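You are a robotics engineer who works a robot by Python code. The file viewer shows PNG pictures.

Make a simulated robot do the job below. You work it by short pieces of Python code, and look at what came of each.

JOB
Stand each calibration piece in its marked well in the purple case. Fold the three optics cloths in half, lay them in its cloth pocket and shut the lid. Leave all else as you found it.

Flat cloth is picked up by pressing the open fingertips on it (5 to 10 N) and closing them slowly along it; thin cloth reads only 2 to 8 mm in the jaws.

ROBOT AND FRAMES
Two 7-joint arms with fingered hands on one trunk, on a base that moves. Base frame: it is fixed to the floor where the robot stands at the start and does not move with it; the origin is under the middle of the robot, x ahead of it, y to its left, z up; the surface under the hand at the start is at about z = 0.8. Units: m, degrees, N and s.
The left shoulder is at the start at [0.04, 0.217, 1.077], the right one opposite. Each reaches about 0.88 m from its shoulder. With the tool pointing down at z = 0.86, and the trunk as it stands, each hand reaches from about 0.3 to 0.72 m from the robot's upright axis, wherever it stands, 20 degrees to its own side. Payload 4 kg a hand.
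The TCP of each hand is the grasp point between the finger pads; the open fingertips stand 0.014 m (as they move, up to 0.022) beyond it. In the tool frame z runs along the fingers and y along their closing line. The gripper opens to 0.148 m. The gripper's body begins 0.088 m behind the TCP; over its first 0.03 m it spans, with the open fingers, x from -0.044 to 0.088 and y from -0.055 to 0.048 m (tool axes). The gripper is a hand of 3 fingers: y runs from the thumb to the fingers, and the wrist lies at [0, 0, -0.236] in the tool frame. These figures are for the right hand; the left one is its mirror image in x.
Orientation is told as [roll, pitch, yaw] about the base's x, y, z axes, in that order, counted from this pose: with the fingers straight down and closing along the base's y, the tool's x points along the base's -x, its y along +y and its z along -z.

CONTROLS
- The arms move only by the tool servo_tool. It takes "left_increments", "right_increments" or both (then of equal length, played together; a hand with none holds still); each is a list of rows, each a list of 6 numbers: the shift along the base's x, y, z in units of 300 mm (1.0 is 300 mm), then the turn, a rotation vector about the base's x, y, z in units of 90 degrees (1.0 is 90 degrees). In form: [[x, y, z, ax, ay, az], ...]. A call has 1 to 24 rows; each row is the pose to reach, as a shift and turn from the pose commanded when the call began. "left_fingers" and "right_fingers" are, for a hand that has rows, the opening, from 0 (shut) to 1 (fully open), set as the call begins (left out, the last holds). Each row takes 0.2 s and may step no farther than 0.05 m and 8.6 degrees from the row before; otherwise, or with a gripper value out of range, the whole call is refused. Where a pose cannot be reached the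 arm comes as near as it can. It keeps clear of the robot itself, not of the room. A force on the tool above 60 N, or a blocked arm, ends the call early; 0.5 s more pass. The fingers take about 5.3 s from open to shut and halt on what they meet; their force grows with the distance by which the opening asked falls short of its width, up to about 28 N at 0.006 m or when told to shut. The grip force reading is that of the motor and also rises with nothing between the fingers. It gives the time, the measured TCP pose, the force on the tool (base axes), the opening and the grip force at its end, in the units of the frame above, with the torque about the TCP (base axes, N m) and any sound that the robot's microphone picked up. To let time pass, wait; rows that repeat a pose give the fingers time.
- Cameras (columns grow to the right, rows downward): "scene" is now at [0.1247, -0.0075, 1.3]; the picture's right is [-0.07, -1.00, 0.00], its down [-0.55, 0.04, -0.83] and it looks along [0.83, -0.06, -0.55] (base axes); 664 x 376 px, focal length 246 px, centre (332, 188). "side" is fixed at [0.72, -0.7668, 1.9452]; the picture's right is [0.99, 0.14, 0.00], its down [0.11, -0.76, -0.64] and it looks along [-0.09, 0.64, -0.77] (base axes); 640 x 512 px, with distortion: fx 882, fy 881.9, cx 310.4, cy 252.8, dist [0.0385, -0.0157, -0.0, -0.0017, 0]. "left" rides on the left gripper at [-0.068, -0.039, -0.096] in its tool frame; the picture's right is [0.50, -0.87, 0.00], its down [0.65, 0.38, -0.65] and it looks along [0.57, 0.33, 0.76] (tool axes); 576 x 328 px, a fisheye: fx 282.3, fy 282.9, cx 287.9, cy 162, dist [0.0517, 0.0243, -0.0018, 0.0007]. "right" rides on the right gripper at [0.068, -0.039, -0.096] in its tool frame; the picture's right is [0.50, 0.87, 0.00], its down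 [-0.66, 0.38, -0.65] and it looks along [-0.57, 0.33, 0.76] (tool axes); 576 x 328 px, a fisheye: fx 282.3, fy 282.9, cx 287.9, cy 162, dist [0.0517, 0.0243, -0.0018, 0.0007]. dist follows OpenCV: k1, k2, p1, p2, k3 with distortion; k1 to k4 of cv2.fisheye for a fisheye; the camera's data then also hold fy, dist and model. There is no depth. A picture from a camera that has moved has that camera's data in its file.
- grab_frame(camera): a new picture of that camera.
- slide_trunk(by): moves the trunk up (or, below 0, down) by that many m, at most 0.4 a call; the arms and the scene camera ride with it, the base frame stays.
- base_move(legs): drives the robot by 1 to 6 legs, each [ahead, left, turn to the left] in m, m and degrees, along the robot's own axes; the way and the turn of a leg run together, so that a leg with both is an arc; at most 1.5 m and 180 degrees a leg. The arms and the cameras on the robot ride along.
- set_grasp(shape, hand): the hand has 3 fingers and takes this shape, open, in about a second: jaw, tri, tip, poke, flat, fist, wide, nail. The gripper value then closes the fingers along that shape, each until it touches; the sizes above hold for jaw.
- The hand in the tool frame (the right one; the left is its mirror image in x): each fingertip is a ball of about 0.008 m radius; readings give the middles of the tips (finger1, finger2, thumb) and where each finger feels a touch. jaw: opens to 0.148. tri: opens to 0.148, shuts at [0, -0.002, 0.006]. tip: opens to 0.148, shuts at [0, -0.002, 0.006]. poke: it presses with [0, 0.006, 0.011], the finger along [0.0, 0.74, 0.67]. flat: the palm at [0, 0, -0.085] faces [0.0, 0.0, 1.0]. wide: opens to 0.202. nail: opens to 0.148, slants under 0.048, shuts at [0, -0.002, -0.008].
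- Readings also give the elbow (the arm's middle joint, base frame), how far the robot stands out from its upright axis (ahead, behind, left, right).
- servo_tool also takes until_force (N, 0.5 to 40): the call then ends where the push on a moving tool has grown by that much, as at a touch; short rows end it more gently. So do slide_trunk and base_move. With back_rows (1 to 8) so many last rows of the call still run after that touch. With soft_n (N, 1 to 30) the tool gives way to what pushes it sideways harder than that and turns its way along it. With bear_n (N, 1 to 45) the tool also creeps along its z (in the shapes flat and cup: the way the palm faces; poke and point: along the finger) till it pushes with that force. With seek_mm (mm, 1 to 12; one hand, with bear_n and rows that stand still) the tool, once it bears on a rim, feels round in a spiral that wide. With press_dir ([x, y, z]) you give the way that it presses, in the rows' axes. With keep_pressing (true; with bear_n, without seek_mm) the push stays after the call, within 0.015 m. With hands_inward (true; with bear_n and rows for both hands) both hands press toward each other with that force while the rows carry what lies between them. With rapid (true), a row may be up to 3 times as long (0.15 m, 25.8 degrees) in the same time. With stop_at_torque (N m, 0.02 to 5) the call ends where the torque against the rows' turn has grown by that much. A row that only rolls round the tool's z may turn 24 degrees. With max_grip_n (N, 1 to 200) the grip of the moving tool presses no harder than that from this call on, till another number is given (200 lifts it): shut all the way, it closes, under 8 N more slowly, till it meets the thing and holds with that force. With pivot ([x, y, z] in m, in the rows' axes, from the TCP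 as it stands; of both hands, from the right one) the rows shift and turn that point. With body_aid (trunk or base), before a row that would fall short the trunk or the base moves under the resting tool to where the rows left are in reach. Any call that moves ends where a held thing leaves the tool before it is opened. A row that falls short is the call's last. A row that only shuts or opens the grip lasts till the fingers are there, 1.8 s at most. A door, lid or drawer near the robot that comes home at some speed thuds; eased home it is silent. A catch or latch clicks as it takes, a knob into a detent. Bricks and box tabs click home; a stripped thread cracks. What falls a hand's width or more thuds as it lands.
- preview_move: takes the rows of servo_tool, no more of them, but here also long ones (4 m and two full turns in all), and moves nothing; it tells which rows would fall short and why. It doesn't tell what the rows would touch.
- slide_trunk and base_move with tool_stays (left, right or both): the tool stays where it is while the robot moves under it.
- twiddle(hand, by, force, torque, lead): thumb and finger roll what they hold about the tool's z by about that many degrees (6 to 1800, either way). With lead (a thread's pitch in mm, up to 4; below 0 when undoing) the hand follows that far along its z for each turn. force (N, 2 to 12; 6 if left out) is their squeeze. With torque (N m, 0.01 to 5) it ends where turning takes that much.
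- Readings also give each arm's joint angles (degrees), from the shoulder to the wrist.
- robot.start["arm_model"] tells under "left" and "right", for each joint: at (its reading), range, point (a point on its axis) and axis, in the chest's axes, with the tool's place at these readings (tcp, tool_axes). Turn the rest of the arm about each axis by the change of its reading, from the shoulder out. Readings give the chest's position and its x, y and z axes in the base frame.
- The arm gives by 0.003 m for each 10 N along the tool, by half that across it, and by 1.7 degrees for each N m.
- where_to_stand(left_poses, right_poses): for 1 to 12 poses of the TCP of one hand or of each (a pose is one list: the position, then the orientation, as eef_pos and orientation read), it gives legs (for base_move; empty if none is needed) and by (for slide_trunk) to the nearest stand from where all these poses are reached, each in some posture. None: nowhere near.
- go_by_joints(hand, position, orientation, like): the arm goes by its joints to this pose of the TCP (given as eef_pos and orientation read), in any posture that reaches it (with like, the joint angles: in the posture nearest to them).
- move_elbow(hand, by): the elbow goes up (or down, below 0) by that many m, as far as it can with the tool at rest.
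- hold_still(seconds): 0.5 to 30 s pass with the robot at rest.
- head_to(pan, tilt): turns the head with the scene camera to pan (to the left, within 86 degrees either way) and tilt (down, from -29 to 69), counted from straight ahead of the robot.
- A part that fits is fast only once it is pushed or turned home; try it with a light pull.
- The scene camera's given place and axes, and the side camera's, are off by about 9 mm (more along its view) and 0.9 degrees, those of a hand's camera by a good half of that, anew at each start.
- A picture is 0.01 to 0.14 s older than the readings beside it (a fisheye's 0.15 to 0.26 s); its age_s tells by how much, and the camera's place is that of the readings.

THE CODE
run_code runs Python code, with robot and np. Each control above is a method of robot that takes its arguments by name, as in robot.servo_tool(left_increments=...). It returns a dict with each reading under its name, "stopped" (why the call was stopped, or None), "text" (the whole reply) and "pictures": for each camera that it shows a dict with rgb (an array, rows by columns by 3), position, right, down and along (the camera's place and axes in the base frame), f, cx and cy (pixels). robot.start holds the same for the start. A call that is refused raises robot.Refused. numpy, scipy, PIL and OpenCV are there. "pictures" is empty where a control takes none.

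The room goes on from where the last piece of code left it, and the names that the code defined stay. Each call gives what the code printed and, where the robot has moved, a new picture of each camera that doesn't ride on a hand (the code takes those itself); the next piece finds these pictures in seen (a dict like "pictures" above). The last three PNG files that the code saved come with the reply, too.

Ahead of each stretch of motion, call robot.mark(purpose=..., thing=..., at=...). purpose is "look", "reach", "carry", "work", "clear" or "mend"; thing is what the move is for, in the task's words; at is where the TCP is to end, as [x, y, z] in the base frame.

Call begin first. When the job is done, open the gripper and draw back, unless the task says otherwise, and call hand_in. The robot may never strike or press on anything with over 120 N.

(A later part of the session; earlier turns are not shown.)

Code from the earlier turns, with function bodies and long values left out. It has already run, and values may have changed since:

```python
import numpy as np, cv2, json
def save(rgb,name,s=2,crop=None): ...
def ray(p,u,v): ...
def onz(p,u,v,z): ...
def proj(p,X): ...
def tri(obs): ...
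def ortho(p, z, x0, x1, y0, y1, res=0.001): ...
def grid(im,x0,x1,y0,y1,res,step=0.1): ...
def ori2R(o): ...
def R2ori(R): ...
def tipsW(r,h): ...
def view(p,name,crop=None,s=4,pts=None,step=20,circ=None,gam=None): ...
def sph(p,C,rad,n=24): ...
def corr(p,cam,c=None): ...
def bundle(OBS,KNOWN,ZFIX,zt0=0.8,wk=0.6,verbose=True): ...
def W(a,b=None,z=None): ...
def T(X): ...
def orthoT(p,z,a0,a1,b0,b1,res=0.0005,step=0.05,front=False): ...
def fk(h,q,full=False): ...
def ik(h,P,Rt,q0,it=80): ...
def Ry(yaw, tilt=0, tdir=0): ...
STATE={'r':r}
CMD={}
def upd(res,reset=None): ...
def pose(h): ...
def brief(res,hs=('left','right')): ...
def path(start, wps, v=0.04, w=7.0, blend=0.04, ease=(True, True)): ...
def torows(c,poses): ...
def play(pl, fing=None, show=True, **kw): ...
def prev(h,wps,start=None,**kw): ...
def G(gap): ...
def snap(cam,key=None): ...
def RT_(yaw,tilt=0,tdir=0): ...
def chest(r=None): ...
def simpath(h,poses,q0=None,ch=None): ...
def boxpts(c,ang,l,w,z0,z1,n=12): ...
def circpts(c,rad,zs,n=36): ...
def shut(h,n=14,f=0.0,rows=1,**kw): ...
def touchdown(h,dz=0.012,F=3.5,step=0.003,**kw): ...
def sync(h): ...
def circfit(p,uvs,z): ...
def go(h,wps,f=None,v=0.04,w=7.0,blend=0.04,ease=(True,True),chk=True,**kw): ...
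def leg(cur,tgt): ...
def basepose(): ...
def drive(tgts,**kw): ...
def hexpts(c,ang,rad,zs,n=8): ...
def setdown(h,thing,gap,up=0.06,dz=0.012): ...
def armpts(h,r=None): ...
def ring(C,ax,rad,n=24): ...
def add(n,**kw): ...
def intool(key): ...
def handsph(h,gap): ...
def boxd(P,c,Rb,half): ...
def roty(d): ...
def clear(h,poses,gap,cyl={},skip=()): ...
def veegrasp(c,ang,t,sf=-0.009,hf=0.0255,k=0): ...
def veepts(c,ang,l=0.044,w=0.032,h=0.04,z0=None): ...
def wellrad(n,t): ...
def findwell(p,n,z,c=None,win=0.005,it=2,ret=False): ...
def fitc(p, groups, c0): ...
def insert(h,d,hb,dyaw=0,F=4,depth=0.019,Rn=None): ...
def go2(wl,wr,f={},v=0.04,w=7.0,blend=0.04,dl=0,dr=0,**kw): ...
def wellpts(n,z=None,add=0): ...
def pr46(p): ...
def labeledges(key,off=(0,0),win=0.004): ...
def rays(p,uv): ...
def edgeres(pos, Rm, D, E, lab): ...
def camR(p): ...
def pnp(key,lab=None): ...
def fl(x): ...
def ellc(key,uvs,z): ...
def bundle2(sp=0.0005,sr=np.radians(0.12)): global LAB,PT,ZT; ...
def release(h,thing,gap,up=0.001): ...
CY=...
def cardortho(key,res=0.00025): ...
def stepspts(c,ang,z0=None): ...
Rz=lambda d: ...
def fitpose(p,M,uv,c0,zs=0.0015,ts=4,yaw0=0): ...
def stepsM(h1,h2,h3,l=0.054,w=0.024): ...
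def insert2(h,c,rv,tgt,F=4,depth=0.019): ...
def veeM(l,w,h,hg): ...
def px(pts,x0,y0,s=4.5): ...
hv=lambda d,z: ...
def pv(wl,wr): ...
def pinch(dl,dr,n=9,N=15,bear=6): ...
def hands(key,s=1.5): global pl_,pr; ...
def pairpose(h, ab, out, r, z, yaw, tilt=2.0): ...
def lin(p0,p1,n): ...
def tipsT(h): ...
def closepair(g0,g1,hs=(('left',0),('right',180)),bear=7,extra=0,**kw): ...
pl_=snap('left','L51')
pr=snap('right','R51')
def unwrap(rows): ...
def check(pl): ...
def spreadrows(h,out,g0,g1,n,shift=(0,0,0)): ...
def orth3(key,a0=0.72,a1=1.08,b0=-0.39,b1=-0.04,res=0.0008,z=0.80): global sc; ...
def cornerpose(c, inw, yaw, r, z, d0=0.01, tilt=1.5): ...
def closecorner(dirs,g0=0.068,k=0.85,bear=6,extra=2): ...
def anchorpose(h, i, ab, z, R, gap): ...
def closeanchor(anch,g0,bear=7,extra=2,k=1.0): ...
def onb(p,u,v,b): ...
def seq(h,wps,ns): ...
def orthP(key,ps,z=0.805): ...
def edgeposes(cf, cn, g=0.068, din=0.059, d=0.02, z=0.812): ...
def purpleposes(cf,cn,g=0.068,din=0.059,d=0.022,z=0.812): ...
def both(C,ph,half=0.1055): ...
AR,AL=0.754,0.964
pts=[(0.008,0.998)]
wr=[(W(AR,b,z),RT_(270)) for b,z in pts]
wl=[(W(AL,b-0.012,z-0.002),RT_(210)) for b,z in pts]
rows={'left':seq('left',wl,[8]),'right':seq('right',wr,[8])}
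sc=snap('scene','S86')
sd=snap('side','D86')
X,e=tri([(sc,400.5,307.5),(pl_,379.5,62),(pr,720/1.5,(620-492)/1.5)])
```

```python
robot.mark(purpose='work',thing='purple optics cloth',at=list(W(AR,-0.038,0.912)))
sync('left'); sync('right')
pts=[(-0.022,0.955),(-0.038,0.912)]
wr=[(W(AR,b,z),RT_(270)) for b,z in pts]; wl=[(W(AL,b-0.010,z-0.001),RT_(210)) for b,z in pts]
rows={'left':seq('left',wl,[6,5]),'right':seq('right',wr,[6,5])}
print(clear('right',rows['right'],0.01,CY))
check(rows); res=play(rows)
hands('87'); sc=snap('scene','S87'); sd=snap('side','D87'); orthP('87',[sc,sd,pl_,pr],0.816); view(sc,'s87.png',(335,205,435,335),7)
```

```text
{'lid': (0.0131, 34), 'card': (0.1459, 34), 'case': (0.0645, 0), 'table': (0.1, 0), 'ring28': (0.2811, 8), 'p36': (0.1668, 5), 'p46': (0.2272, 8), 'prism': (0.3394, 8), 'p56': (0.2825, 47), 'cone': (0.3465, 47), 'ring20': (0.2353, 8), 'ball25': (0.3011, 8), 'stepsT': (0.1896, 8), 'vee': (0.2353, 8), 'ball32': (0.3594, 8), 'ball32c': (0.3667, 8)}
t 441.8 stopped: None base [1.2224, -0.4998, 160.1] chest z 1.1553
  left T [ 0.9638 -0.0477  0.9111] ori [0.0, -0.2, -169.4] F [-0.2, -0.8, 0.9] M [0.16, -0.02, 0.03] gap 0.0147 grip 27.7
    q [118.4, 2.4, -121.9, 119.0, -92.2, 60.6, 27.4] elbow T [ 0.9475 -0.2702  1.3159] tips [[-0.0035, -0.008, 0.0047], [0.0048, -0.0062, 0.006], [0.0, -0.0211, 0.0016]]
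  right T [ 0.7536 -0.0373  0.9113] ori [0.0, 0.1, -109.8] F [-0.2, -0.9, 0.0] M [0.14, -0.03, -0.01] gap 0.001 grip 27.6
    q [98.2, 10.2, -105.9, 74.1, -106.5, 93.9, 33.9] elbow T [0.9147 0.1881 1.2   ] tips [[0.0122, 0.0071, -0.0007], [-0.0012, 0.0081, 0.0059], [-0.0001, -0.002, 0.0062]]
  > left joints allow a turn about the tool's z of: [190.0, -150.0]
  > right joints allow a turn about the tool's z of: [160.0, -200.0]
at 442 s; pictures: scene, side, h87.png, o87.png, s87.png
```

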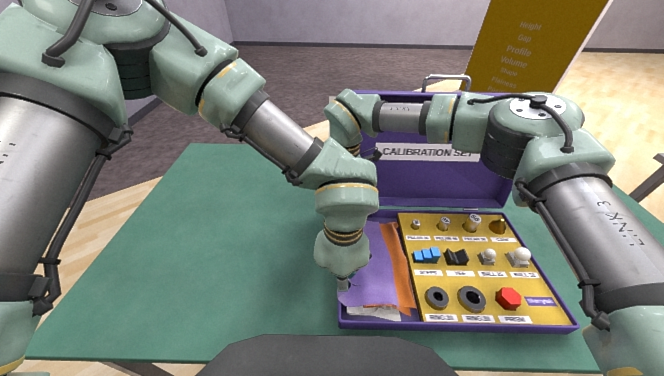

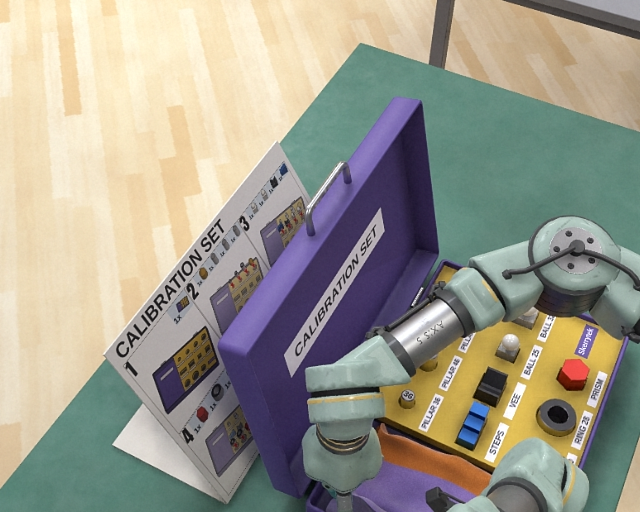

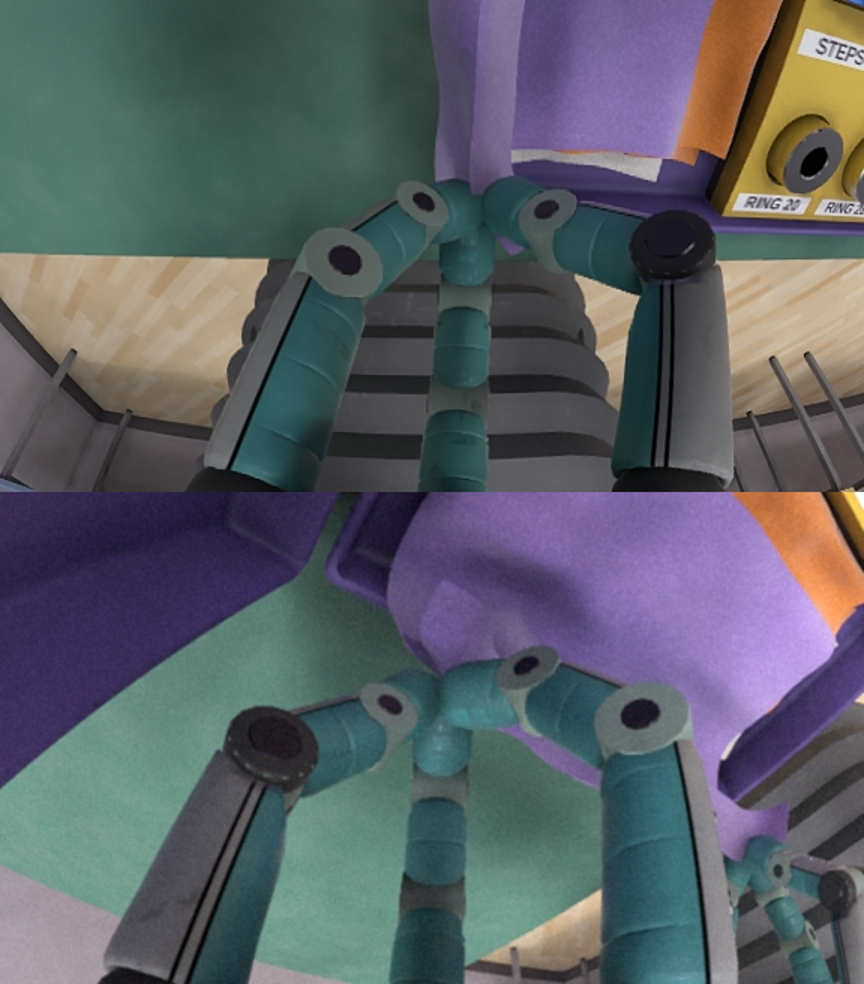

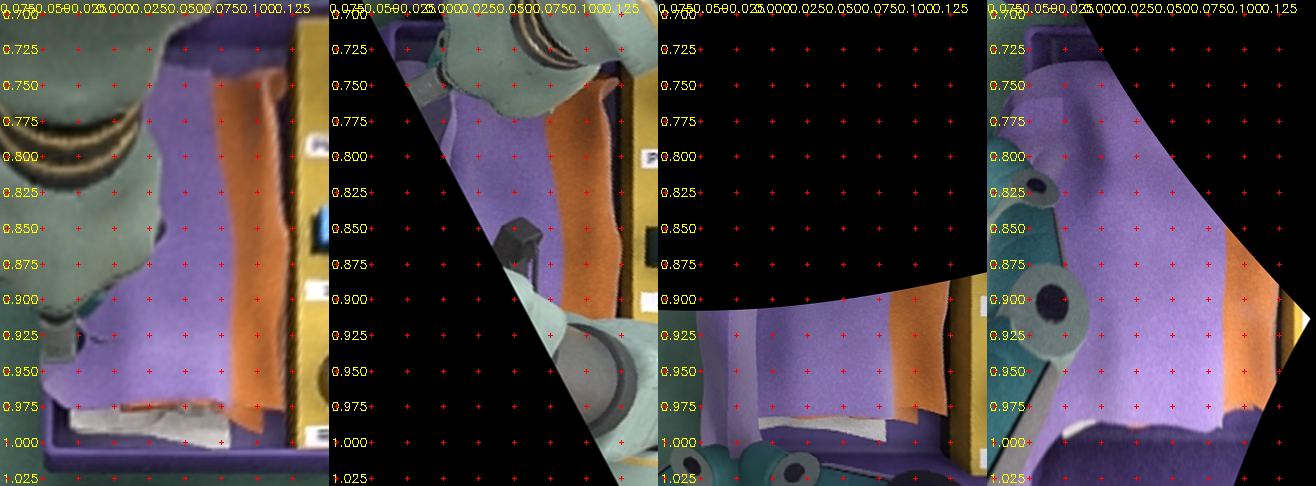

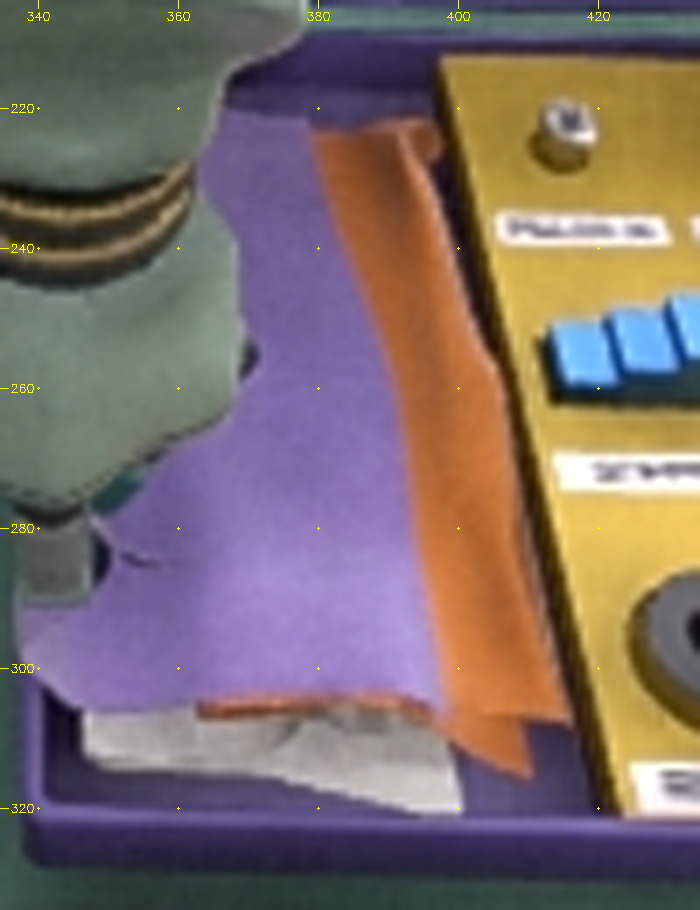

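```python
robot.mark(purpose='work',thing='purple optics cloth',at=list(W(0.757,0.050,0.843)))
pts=[(-0.017,0.906),(0.022,0.885),(0.044,0.858),(0.050,0.843)]
wr=[(W(0.757,b,z),RT_(270)) for b,z in pts]; wl=[(W(0.967,b-0.003+0.004*i/3,z),RT_(210)) for i,(b,z) in enumerate(pts)]
sync('left'); sync('right')
rows={'left':seq('left',wl,[3,5,4,3]),'right':seq('right',wr,[3,5,4,3])}
check(rows); res=play(rows)
hands('88'); sc=snap('scene','S88'); sd=snap('side','D88'); orthP('88',[sc,sd,pl_,pr],0.824)
```

```text
t 445.3 stopped: None base [1.2224, -0.4998, 160.1] chest z 1.1551
  left T [0.9674 0.0513 0.8423] ori [0.0, 0.5, -169.5] F [0.1, -0.4, 0.1] M [0.08, 0.04, 0.02] gap 0.0147 grip 27.9
    q [107.5, -13.0, -122.1, 102.1, -94.1, 60.7, 29.6] elbow T [ 0.9378 -0.1739  1.246 ] tips [[-0.0035, -0.008, 0.0047], [0.0048, -0.0062, 0.006], [0.0, -0.0211, 0.0016]]
  right T [0.757  0.0504 0.8433] ori [0.1, 0.0, -109.3] F [0.0, -0.2, 0.3] M [0.02, 0.0, 0.01] gap 0.001 grip 28.3
    q [92.5, 21.6, -108.7, 81.3, -110.3, 86.6, 33.2] elbow T [0.9271 0.2604 1.162 ] tips [[0.0122, 0.0071, -0.0007], [-0.0012, 0.0081, 0.0059], [-0.0001, -0.002, 0.0062]]
  > left joints allow a turn about the tool's z of: [200.0, -180.0]
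  > right joints allow a turn about the tool's z of: [160.0, -200.0]
at 445 s; pictures: scene, side, h88.png, o88.png
```

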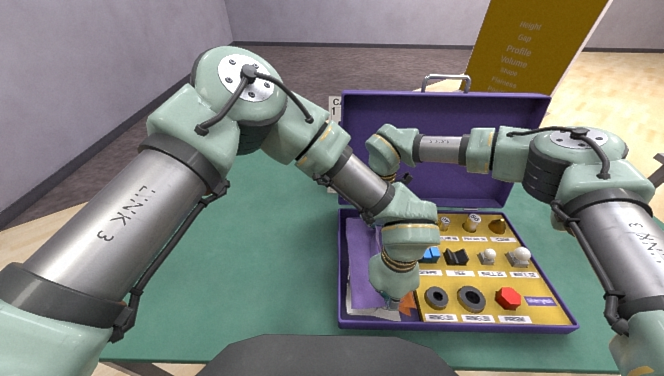

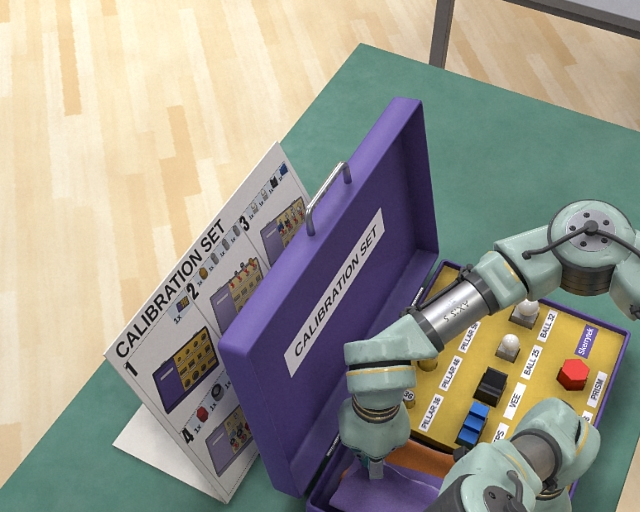

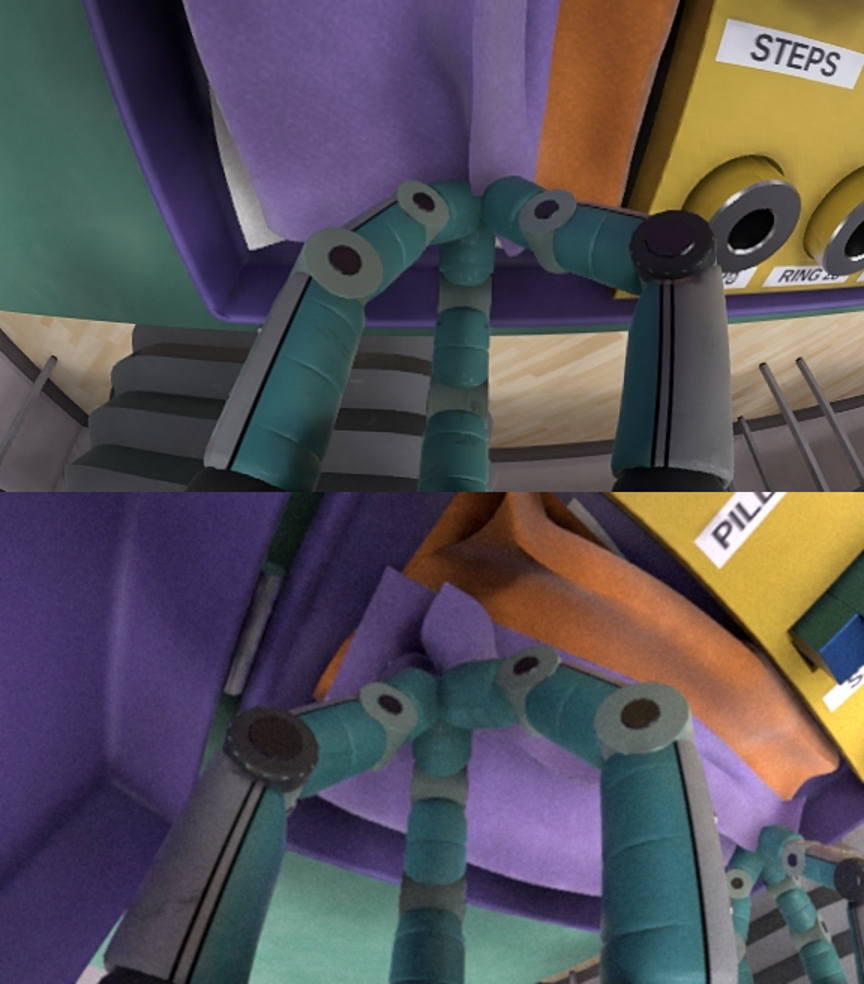

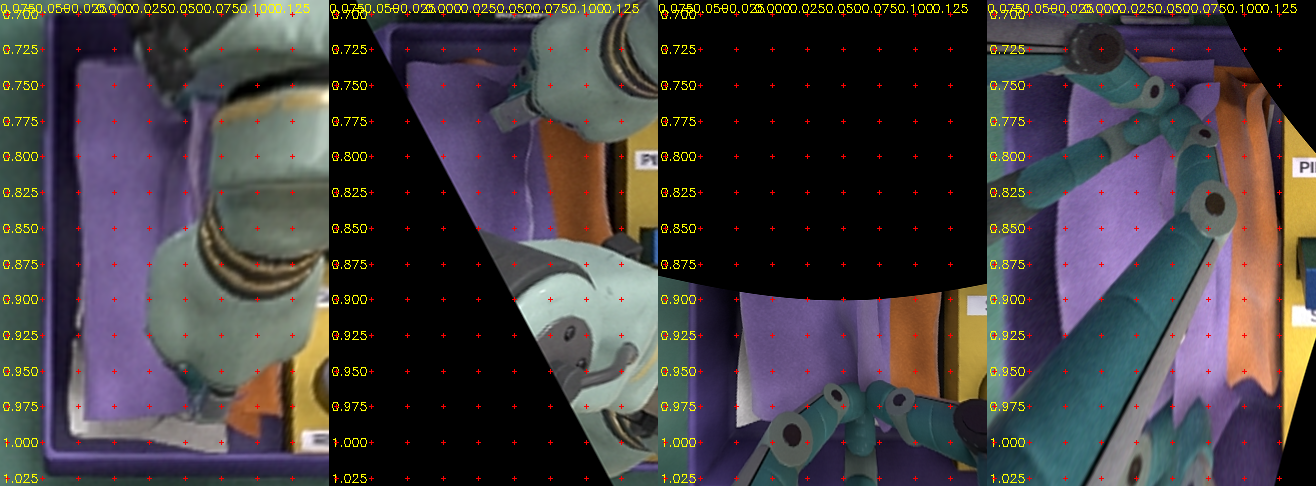

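```python
import inspect
for h in ('left','right'):
    print(h, T(pose(h)[0]), T(CMD[h][0]))
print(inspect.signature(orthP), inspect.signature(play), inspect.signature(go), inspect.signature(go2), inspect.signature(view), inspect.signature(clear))
ps=snap('scene','q1s'); pd=snap('side','q1d')
hands('q1')
orthP('q1',[ps,pd],0.83)
print(STATE['r'].keys())
```

```text
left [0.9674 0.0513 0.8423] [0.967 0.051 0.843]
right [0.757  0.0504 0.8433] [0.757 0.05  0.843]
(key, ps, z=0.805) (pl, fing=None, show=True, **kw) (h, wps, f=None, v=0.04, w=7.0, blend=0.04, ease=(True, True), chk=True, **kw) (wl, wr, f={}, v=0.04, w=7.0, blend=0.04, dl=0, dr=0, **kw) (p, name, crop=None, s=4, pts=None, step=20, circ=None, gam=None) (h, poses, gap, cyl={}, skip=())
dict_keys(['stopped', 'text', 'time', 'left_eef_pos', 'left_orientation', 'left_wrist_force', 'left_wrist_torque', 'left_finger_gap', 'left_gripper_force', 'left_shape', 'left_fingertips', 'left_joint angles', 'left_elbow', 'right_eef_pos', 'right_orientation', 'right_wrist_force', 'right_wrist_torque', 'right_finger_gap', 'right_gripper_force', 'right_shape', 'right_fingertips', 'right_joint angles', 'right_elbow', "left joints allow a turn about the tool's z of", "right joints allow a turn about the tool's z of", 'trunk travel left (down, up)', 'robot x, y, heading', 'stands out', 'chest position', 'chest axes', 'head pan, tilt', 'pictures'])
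at 445 s; pictures: hq1.png, oq1.png
```

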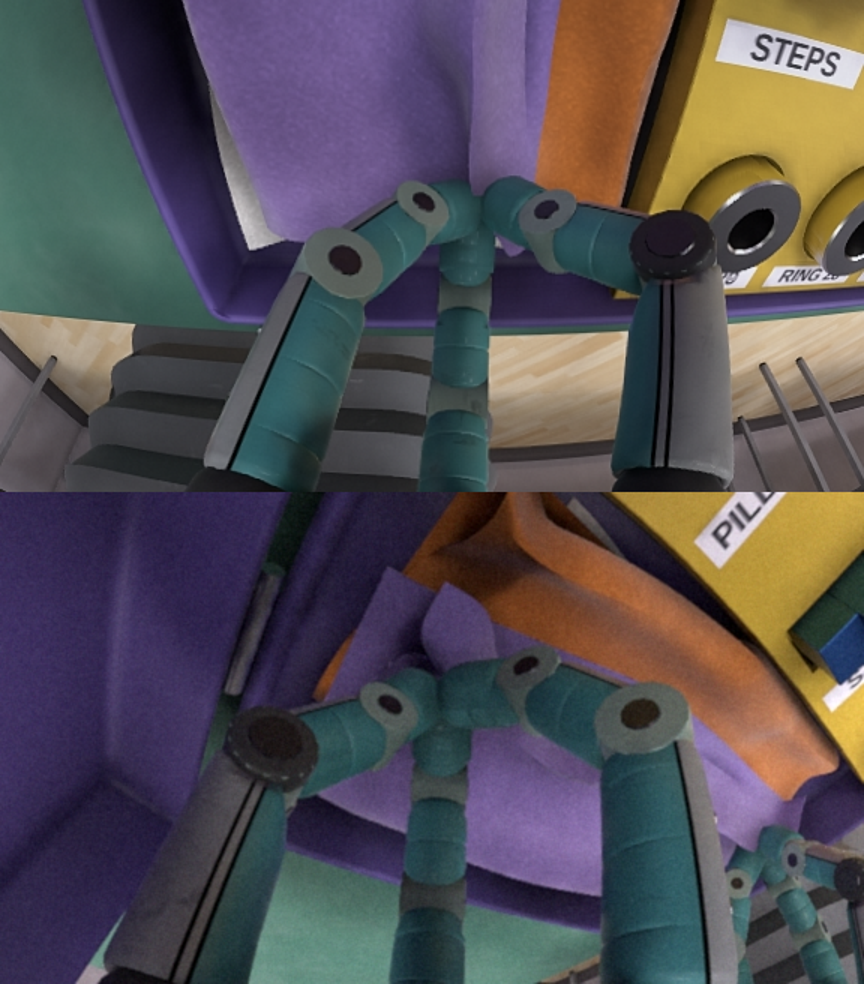

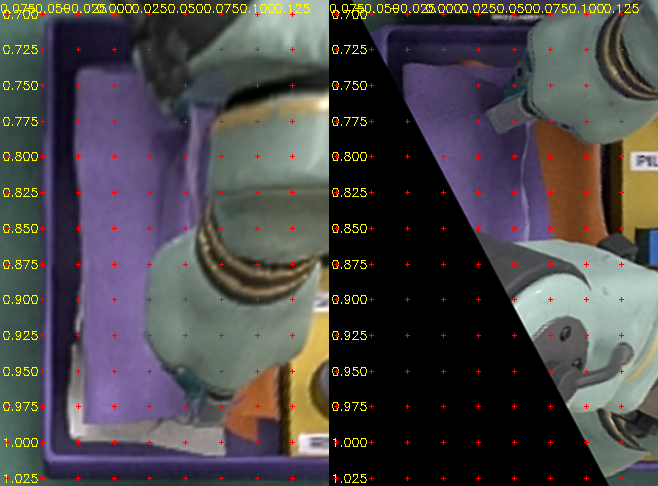

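```python
Pl,Rl=CMD['left']; Pr,Rr=CMD['right']
db=W(0,0.008,0)-W(0,0,0); da=W(0.01,0,0)-W(0,0,0)
print(db,da)
robot.mark(purpose='work',thing='purple optics cloth',at=list(map(float,Pr+db)))
play({'left':lin(CMD['left'],(Pl+db,Rl),3),'right':lin(CMD['right'],(Pr+db,Rr),3)})
Pl,Rl=CMD['left']; Pr,Rr=CMD['right']
robot.mark(purpose='clear',thing='purple optics cloth',at=list(map(float,Pr+da+[0,0,0.07])))
play({'left':[CMD['left']]*6+lin(CMD['left'],(Pl+[0,0,0.07],Rl),6),'right':[CMD['right']]*6+lin(CMD['right'],(Pr+da+[0,0,0.07],Rr),6)},{'left':G(0.04),'right':G(0.04)})
ps=snap('scene','q2s'); pd=snap('side','q2d')
hands('q2')
orthP('q2',[ps,pd,pl_,pr],0.825)
```

```text
[0.0027 0.0075 0.    ] [ 0.0094 -0.0033  0.    ]
t 446.4 stopped: None base [1.2224, -0.4998, 160.1] chest z 1.1552
  left T [0.9677 0.0594 0.8427] ori [-0.1, 0.4, -169.5] F [0.3, -0.9, 0.0] M [0.16, 0.05, 0.02] gap 0.0147 grip 28.8
    q [107.3, -14.0, -121.7, 100.7, -93.5, 61.1, 29.0] elbow T [ 0.9399 -0.1679  1.244 ] tips [[-0.0035, -0.008, 0.0047], [0.0048, -0.0062, 0.006], [0.0, -0.0211, 0.0016]]
  right T [0.7572 0.0587 0.8434] ori [0.1, 0.0, -109.3] F [-0.2, 0.0, 0.2] M [0.01, -0.02, -0.01] gap 0.001 grip 27.8
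    q [92.6, 22.7, -108.8, 81.8, -110.3, 86.5, 32.7] elbow T [0.929  0.2675 1.162 ] tips [[0.0122, 0.0071, -0.0007], [-0.0012, 0.0081, 0.0059], [-0.0001, -0.002, 0.0062]]
  > left joints allow a turn about the tool's z of: [200.0, -180.0]
  > right joints allow a turn about the tool's z of: [160.0, -200.0]
t 450.5 stopped: None base [1.2224, -0.4998, 160.1] chest z 1.1552
  left T [0.9676 0.0594 0.9125] ori [-0.1, 0.5, -169.5] F [0.2, -0.7, -0.2] M [0.13, 0.03, 0.01] gap 0.0397 grip 0.2
    q [114.5, -11.0, -115.3, 102.3, -87.5, 67.1, 23.4] elbow T [ 0.9501 -0.1844  1.291 ] tips [[-0.0241, 0.0136, 0.0055], [0.0242, 0.0142, 0.0062], [0.0005, -0.0272, 0.0064]]
  right T [0.7676 0.0579 0.9131] ori [0.1, 0.0, -109.3] F [0.5, -0.1, -0.1] M [0.01, 0.1, -0.01] gap 0.0394 grip 0.0
    q [100.1, 24.3, -107.5, 86.5, -107.6, 92.5, 32.0] elbow T [0.9355 0.2761 1.208 ] tips [[0.0248, 0.0142, 0.0059], [-0.024, 0.0137, 0.0057], [0.0005, -0.0272, 0.0059]]
  > left joints allow a turn about the tool's z of: [190.0, -150.0]
  > right joints allow a turn about the tool's z of: [170.0, -200.0]
at 451 s; pictures: scene, side, hq2.png, oq2.png
```

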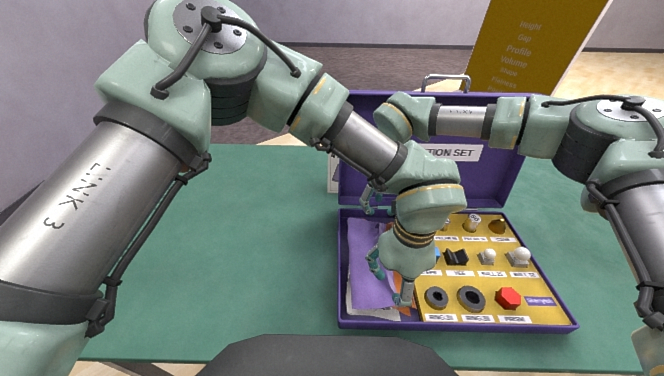

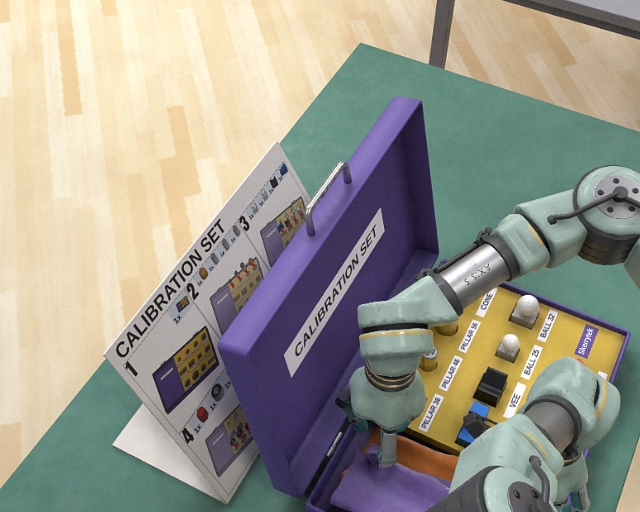

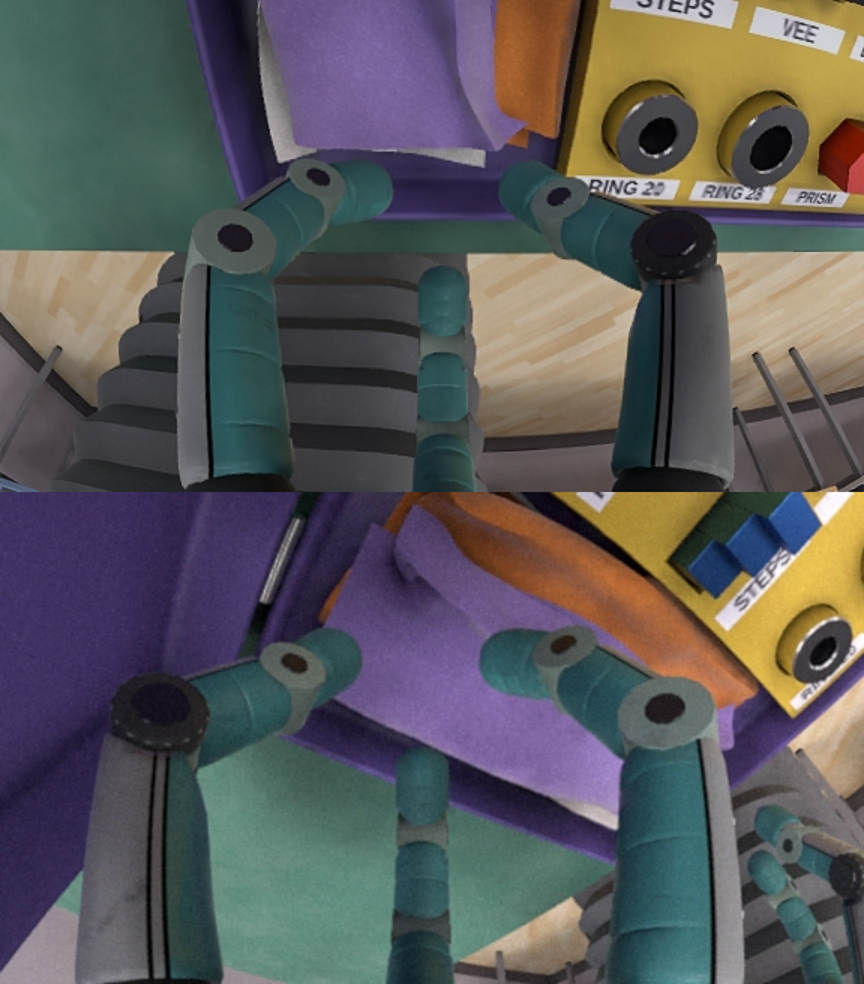

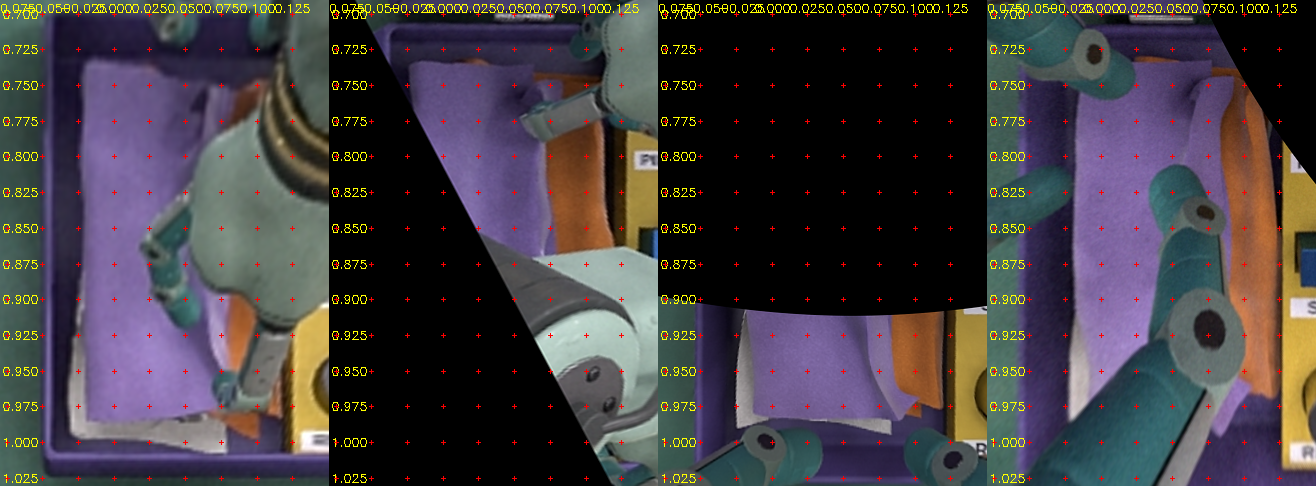

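```python
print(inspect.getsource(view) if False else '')
view(ps,'v1.png',crop=(400,55,500,115),s=10,step=10)
view(pd,'v2.png',crop=(280,140,380,250),s=9,step=10)
print(STATE['r']['chest position'],T(np.array(STATE['r']['chest position'])))
```

```text
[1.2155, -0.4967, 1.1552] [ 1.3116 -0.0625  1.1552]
at 451 s; pictures: v1.png, v2.png
```

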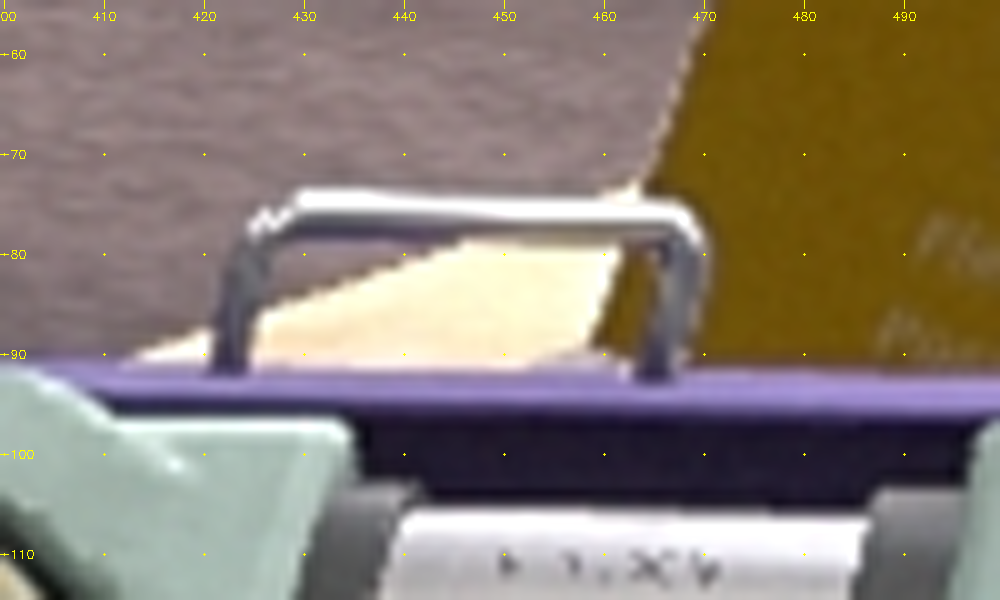

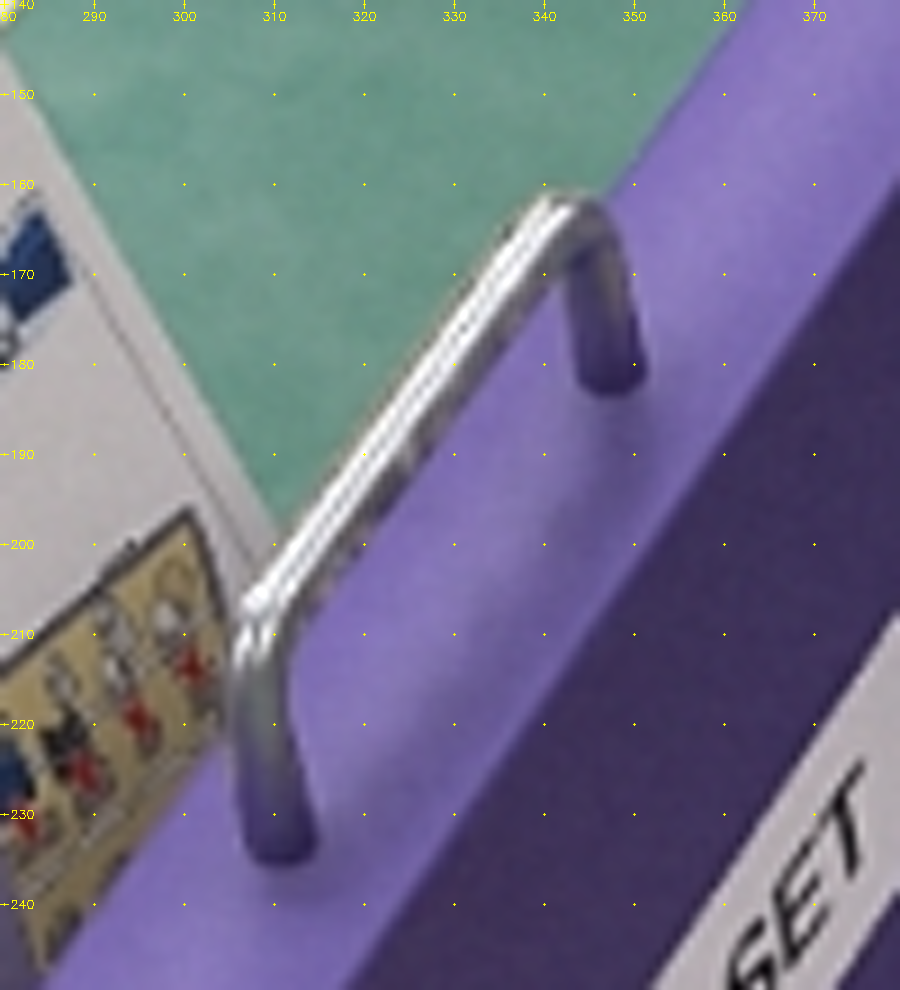

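```python
def tt(lst):
    X,e=tri(lst); return X,e
for nm,l in dict(footL=[(ps,422.7,91.5),(pd,311,232.5)],footR=[(ps,465,92.2),(pd,347.5,180.5)],
                 cornL=[(ps,425.7,75.8),(pd,307.3,210.5)],cornR=[(ps,469.2,77.2),(pd,344.3,160.5)]).items():
    X,e=tri(l); print(nm,np.round(X,4),np.round(T(X),4),e)
view(pd,'v1.png',crop=(200,300,400,512),s=5,step=20,gam=0.7)
view(ps,'v2.png',crop=(325,80,600,345),s=4,step=20,gam=0.7)
view(pr,'v3.png',crop=(100,0,300,200),s=5,step=20,gam=0.6)
```

```text
footL [ 0.6305 -0.0722  1.1426] [0.6185 0.1424 1.1426] [np.float64(0.0007379332229049898), np.float64(0.0007379332229050324)]
footR [0.6638 0.0207 1.143 ] [0.6189 0.2411 1.143 ] [np.float64(0.0011846403948152983), np.float64(0.0011846403948153146)]
cornL [ 0.625  -0.0694  1.1764] [0.6123 0.1432 1.1764] [np.float64(0.001992480959908266), np.float64(0.0019924809599082102)]
cornR [0.6582 0.0231 1.1748] [0.6127 0.2415 1.1748] [np.float64(0.0015821989219858405), np.float64(0.0015821989219859253)]
at 451 s; pictures: v1.png, v2.png, v3.png
```

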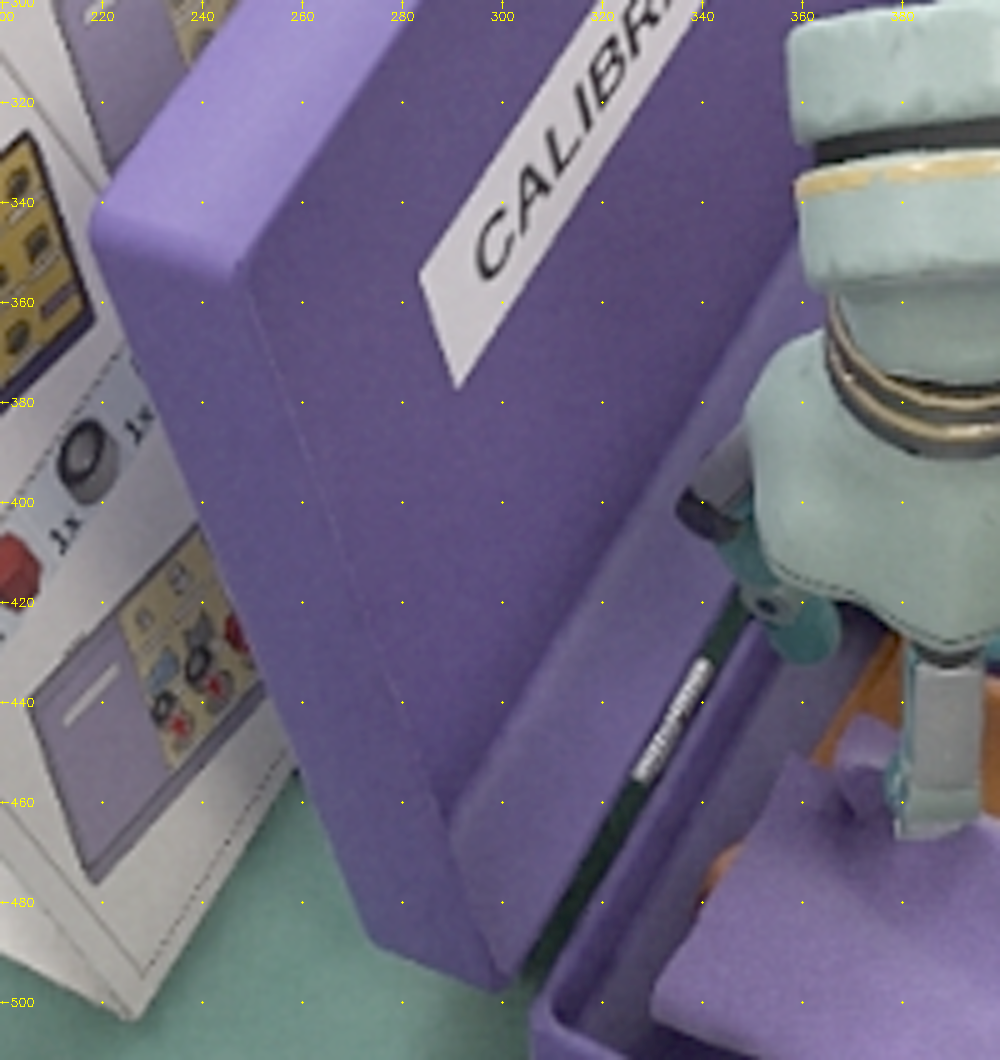

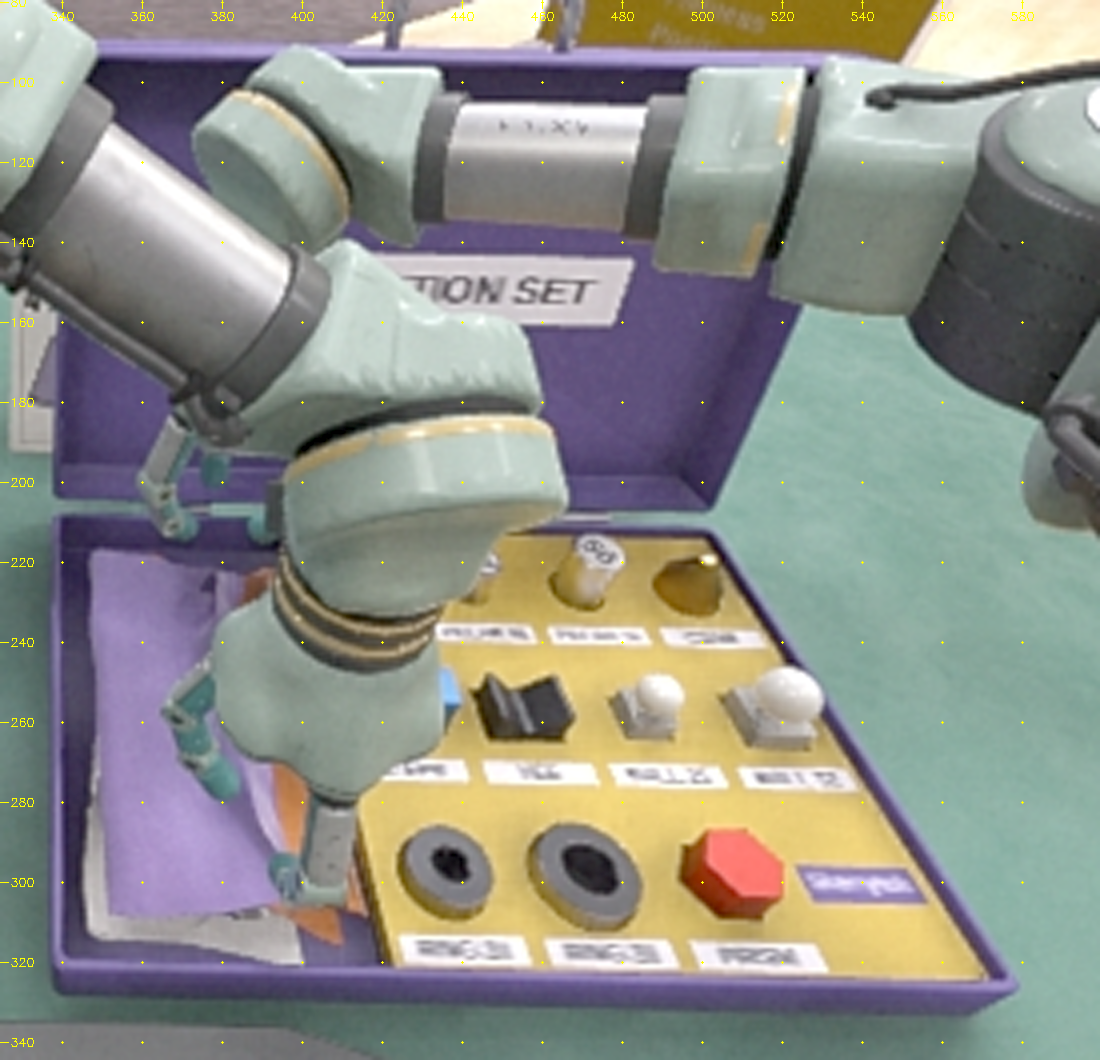

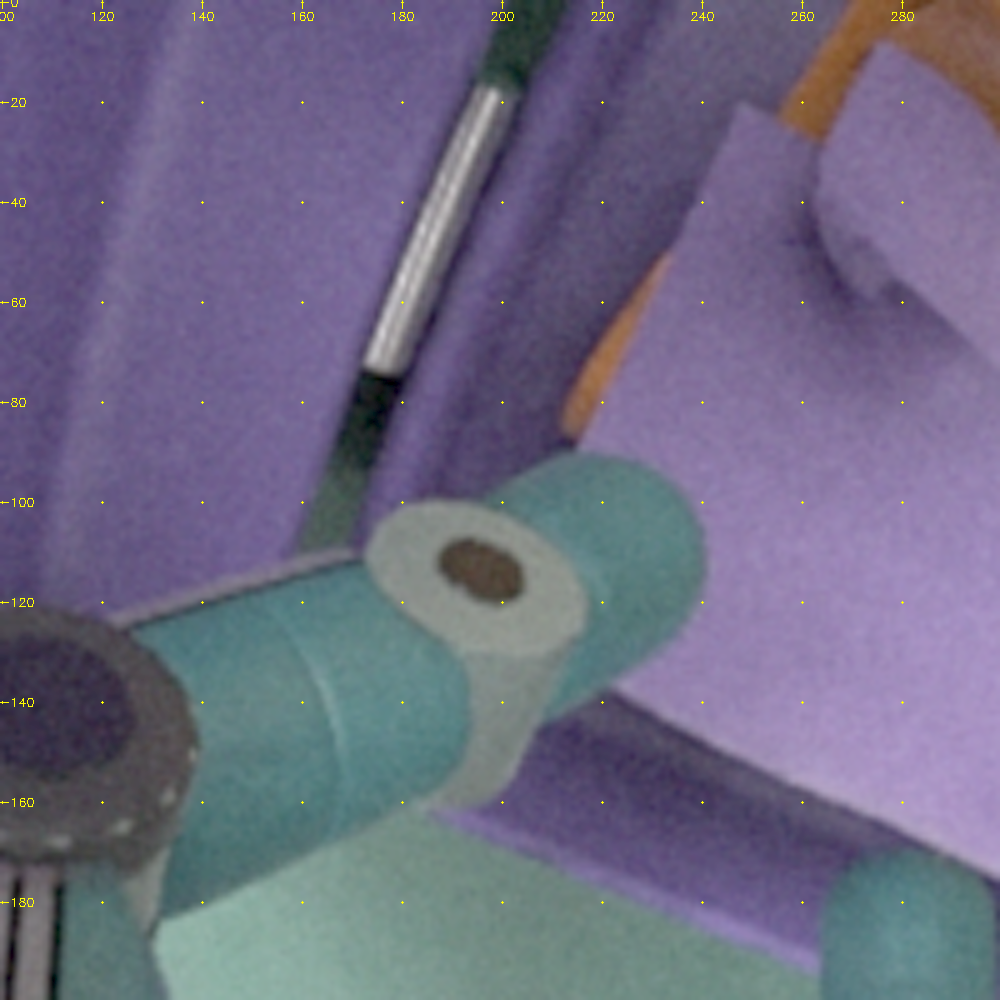

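```python
for nm,l in dict(pinL=[(pr,176.5,72),(pd,327.5,455.5)],pinR=[(pr,199.5,18),(pd,340.5,432)]).items():
    X,e=tri(l); print(nm,np.round(T(X),4),e)
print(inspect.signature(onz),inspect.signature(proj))
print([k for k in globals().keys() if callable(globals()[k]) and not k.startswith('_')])
view(pl_,'v1.png',crop=(80,80,500,328),s=3,step=20,gam=0.7)
print(pl_.keys())
```

```text
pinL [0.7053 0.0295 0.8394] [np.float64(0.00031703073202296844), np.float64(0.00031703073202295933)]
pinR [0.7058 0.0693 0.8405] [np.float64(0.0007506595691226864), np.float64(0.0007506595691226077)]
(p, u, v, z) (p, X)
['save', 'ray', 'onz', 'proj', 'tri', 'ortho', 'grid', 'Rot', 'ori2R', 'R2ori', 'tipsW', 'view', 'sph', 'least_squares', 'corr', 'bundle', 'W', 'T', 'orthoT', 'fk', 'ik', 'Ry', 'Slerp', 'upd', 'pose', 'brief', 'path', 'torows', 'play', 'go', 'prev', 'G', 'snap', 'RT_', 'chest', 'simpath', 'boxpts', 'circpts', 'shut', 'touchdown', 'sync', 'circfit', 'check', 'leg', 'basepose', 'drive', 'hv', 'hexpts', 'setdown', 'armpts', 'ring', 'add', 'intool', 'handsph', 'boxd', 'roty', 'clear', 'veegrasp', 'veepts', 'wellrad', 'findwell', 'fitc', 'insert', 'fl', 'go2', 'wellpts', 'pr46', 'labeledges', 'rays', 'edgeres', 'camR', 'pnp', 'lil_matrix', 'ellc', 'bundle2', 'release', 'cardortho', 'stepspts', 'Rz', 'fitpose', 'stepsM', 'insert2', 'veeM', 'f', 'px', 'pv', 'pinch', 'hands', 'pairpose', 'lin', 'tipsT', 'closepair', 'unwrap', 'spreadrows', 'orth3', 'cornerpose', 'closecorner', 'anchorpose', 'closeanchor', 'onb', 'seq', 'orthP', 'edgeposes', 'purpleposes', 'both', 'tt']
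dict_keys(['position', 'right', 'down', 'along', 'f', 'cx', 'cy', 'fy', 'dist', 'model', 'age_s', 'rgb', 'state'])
at 451 s; pictures: v1.png
```

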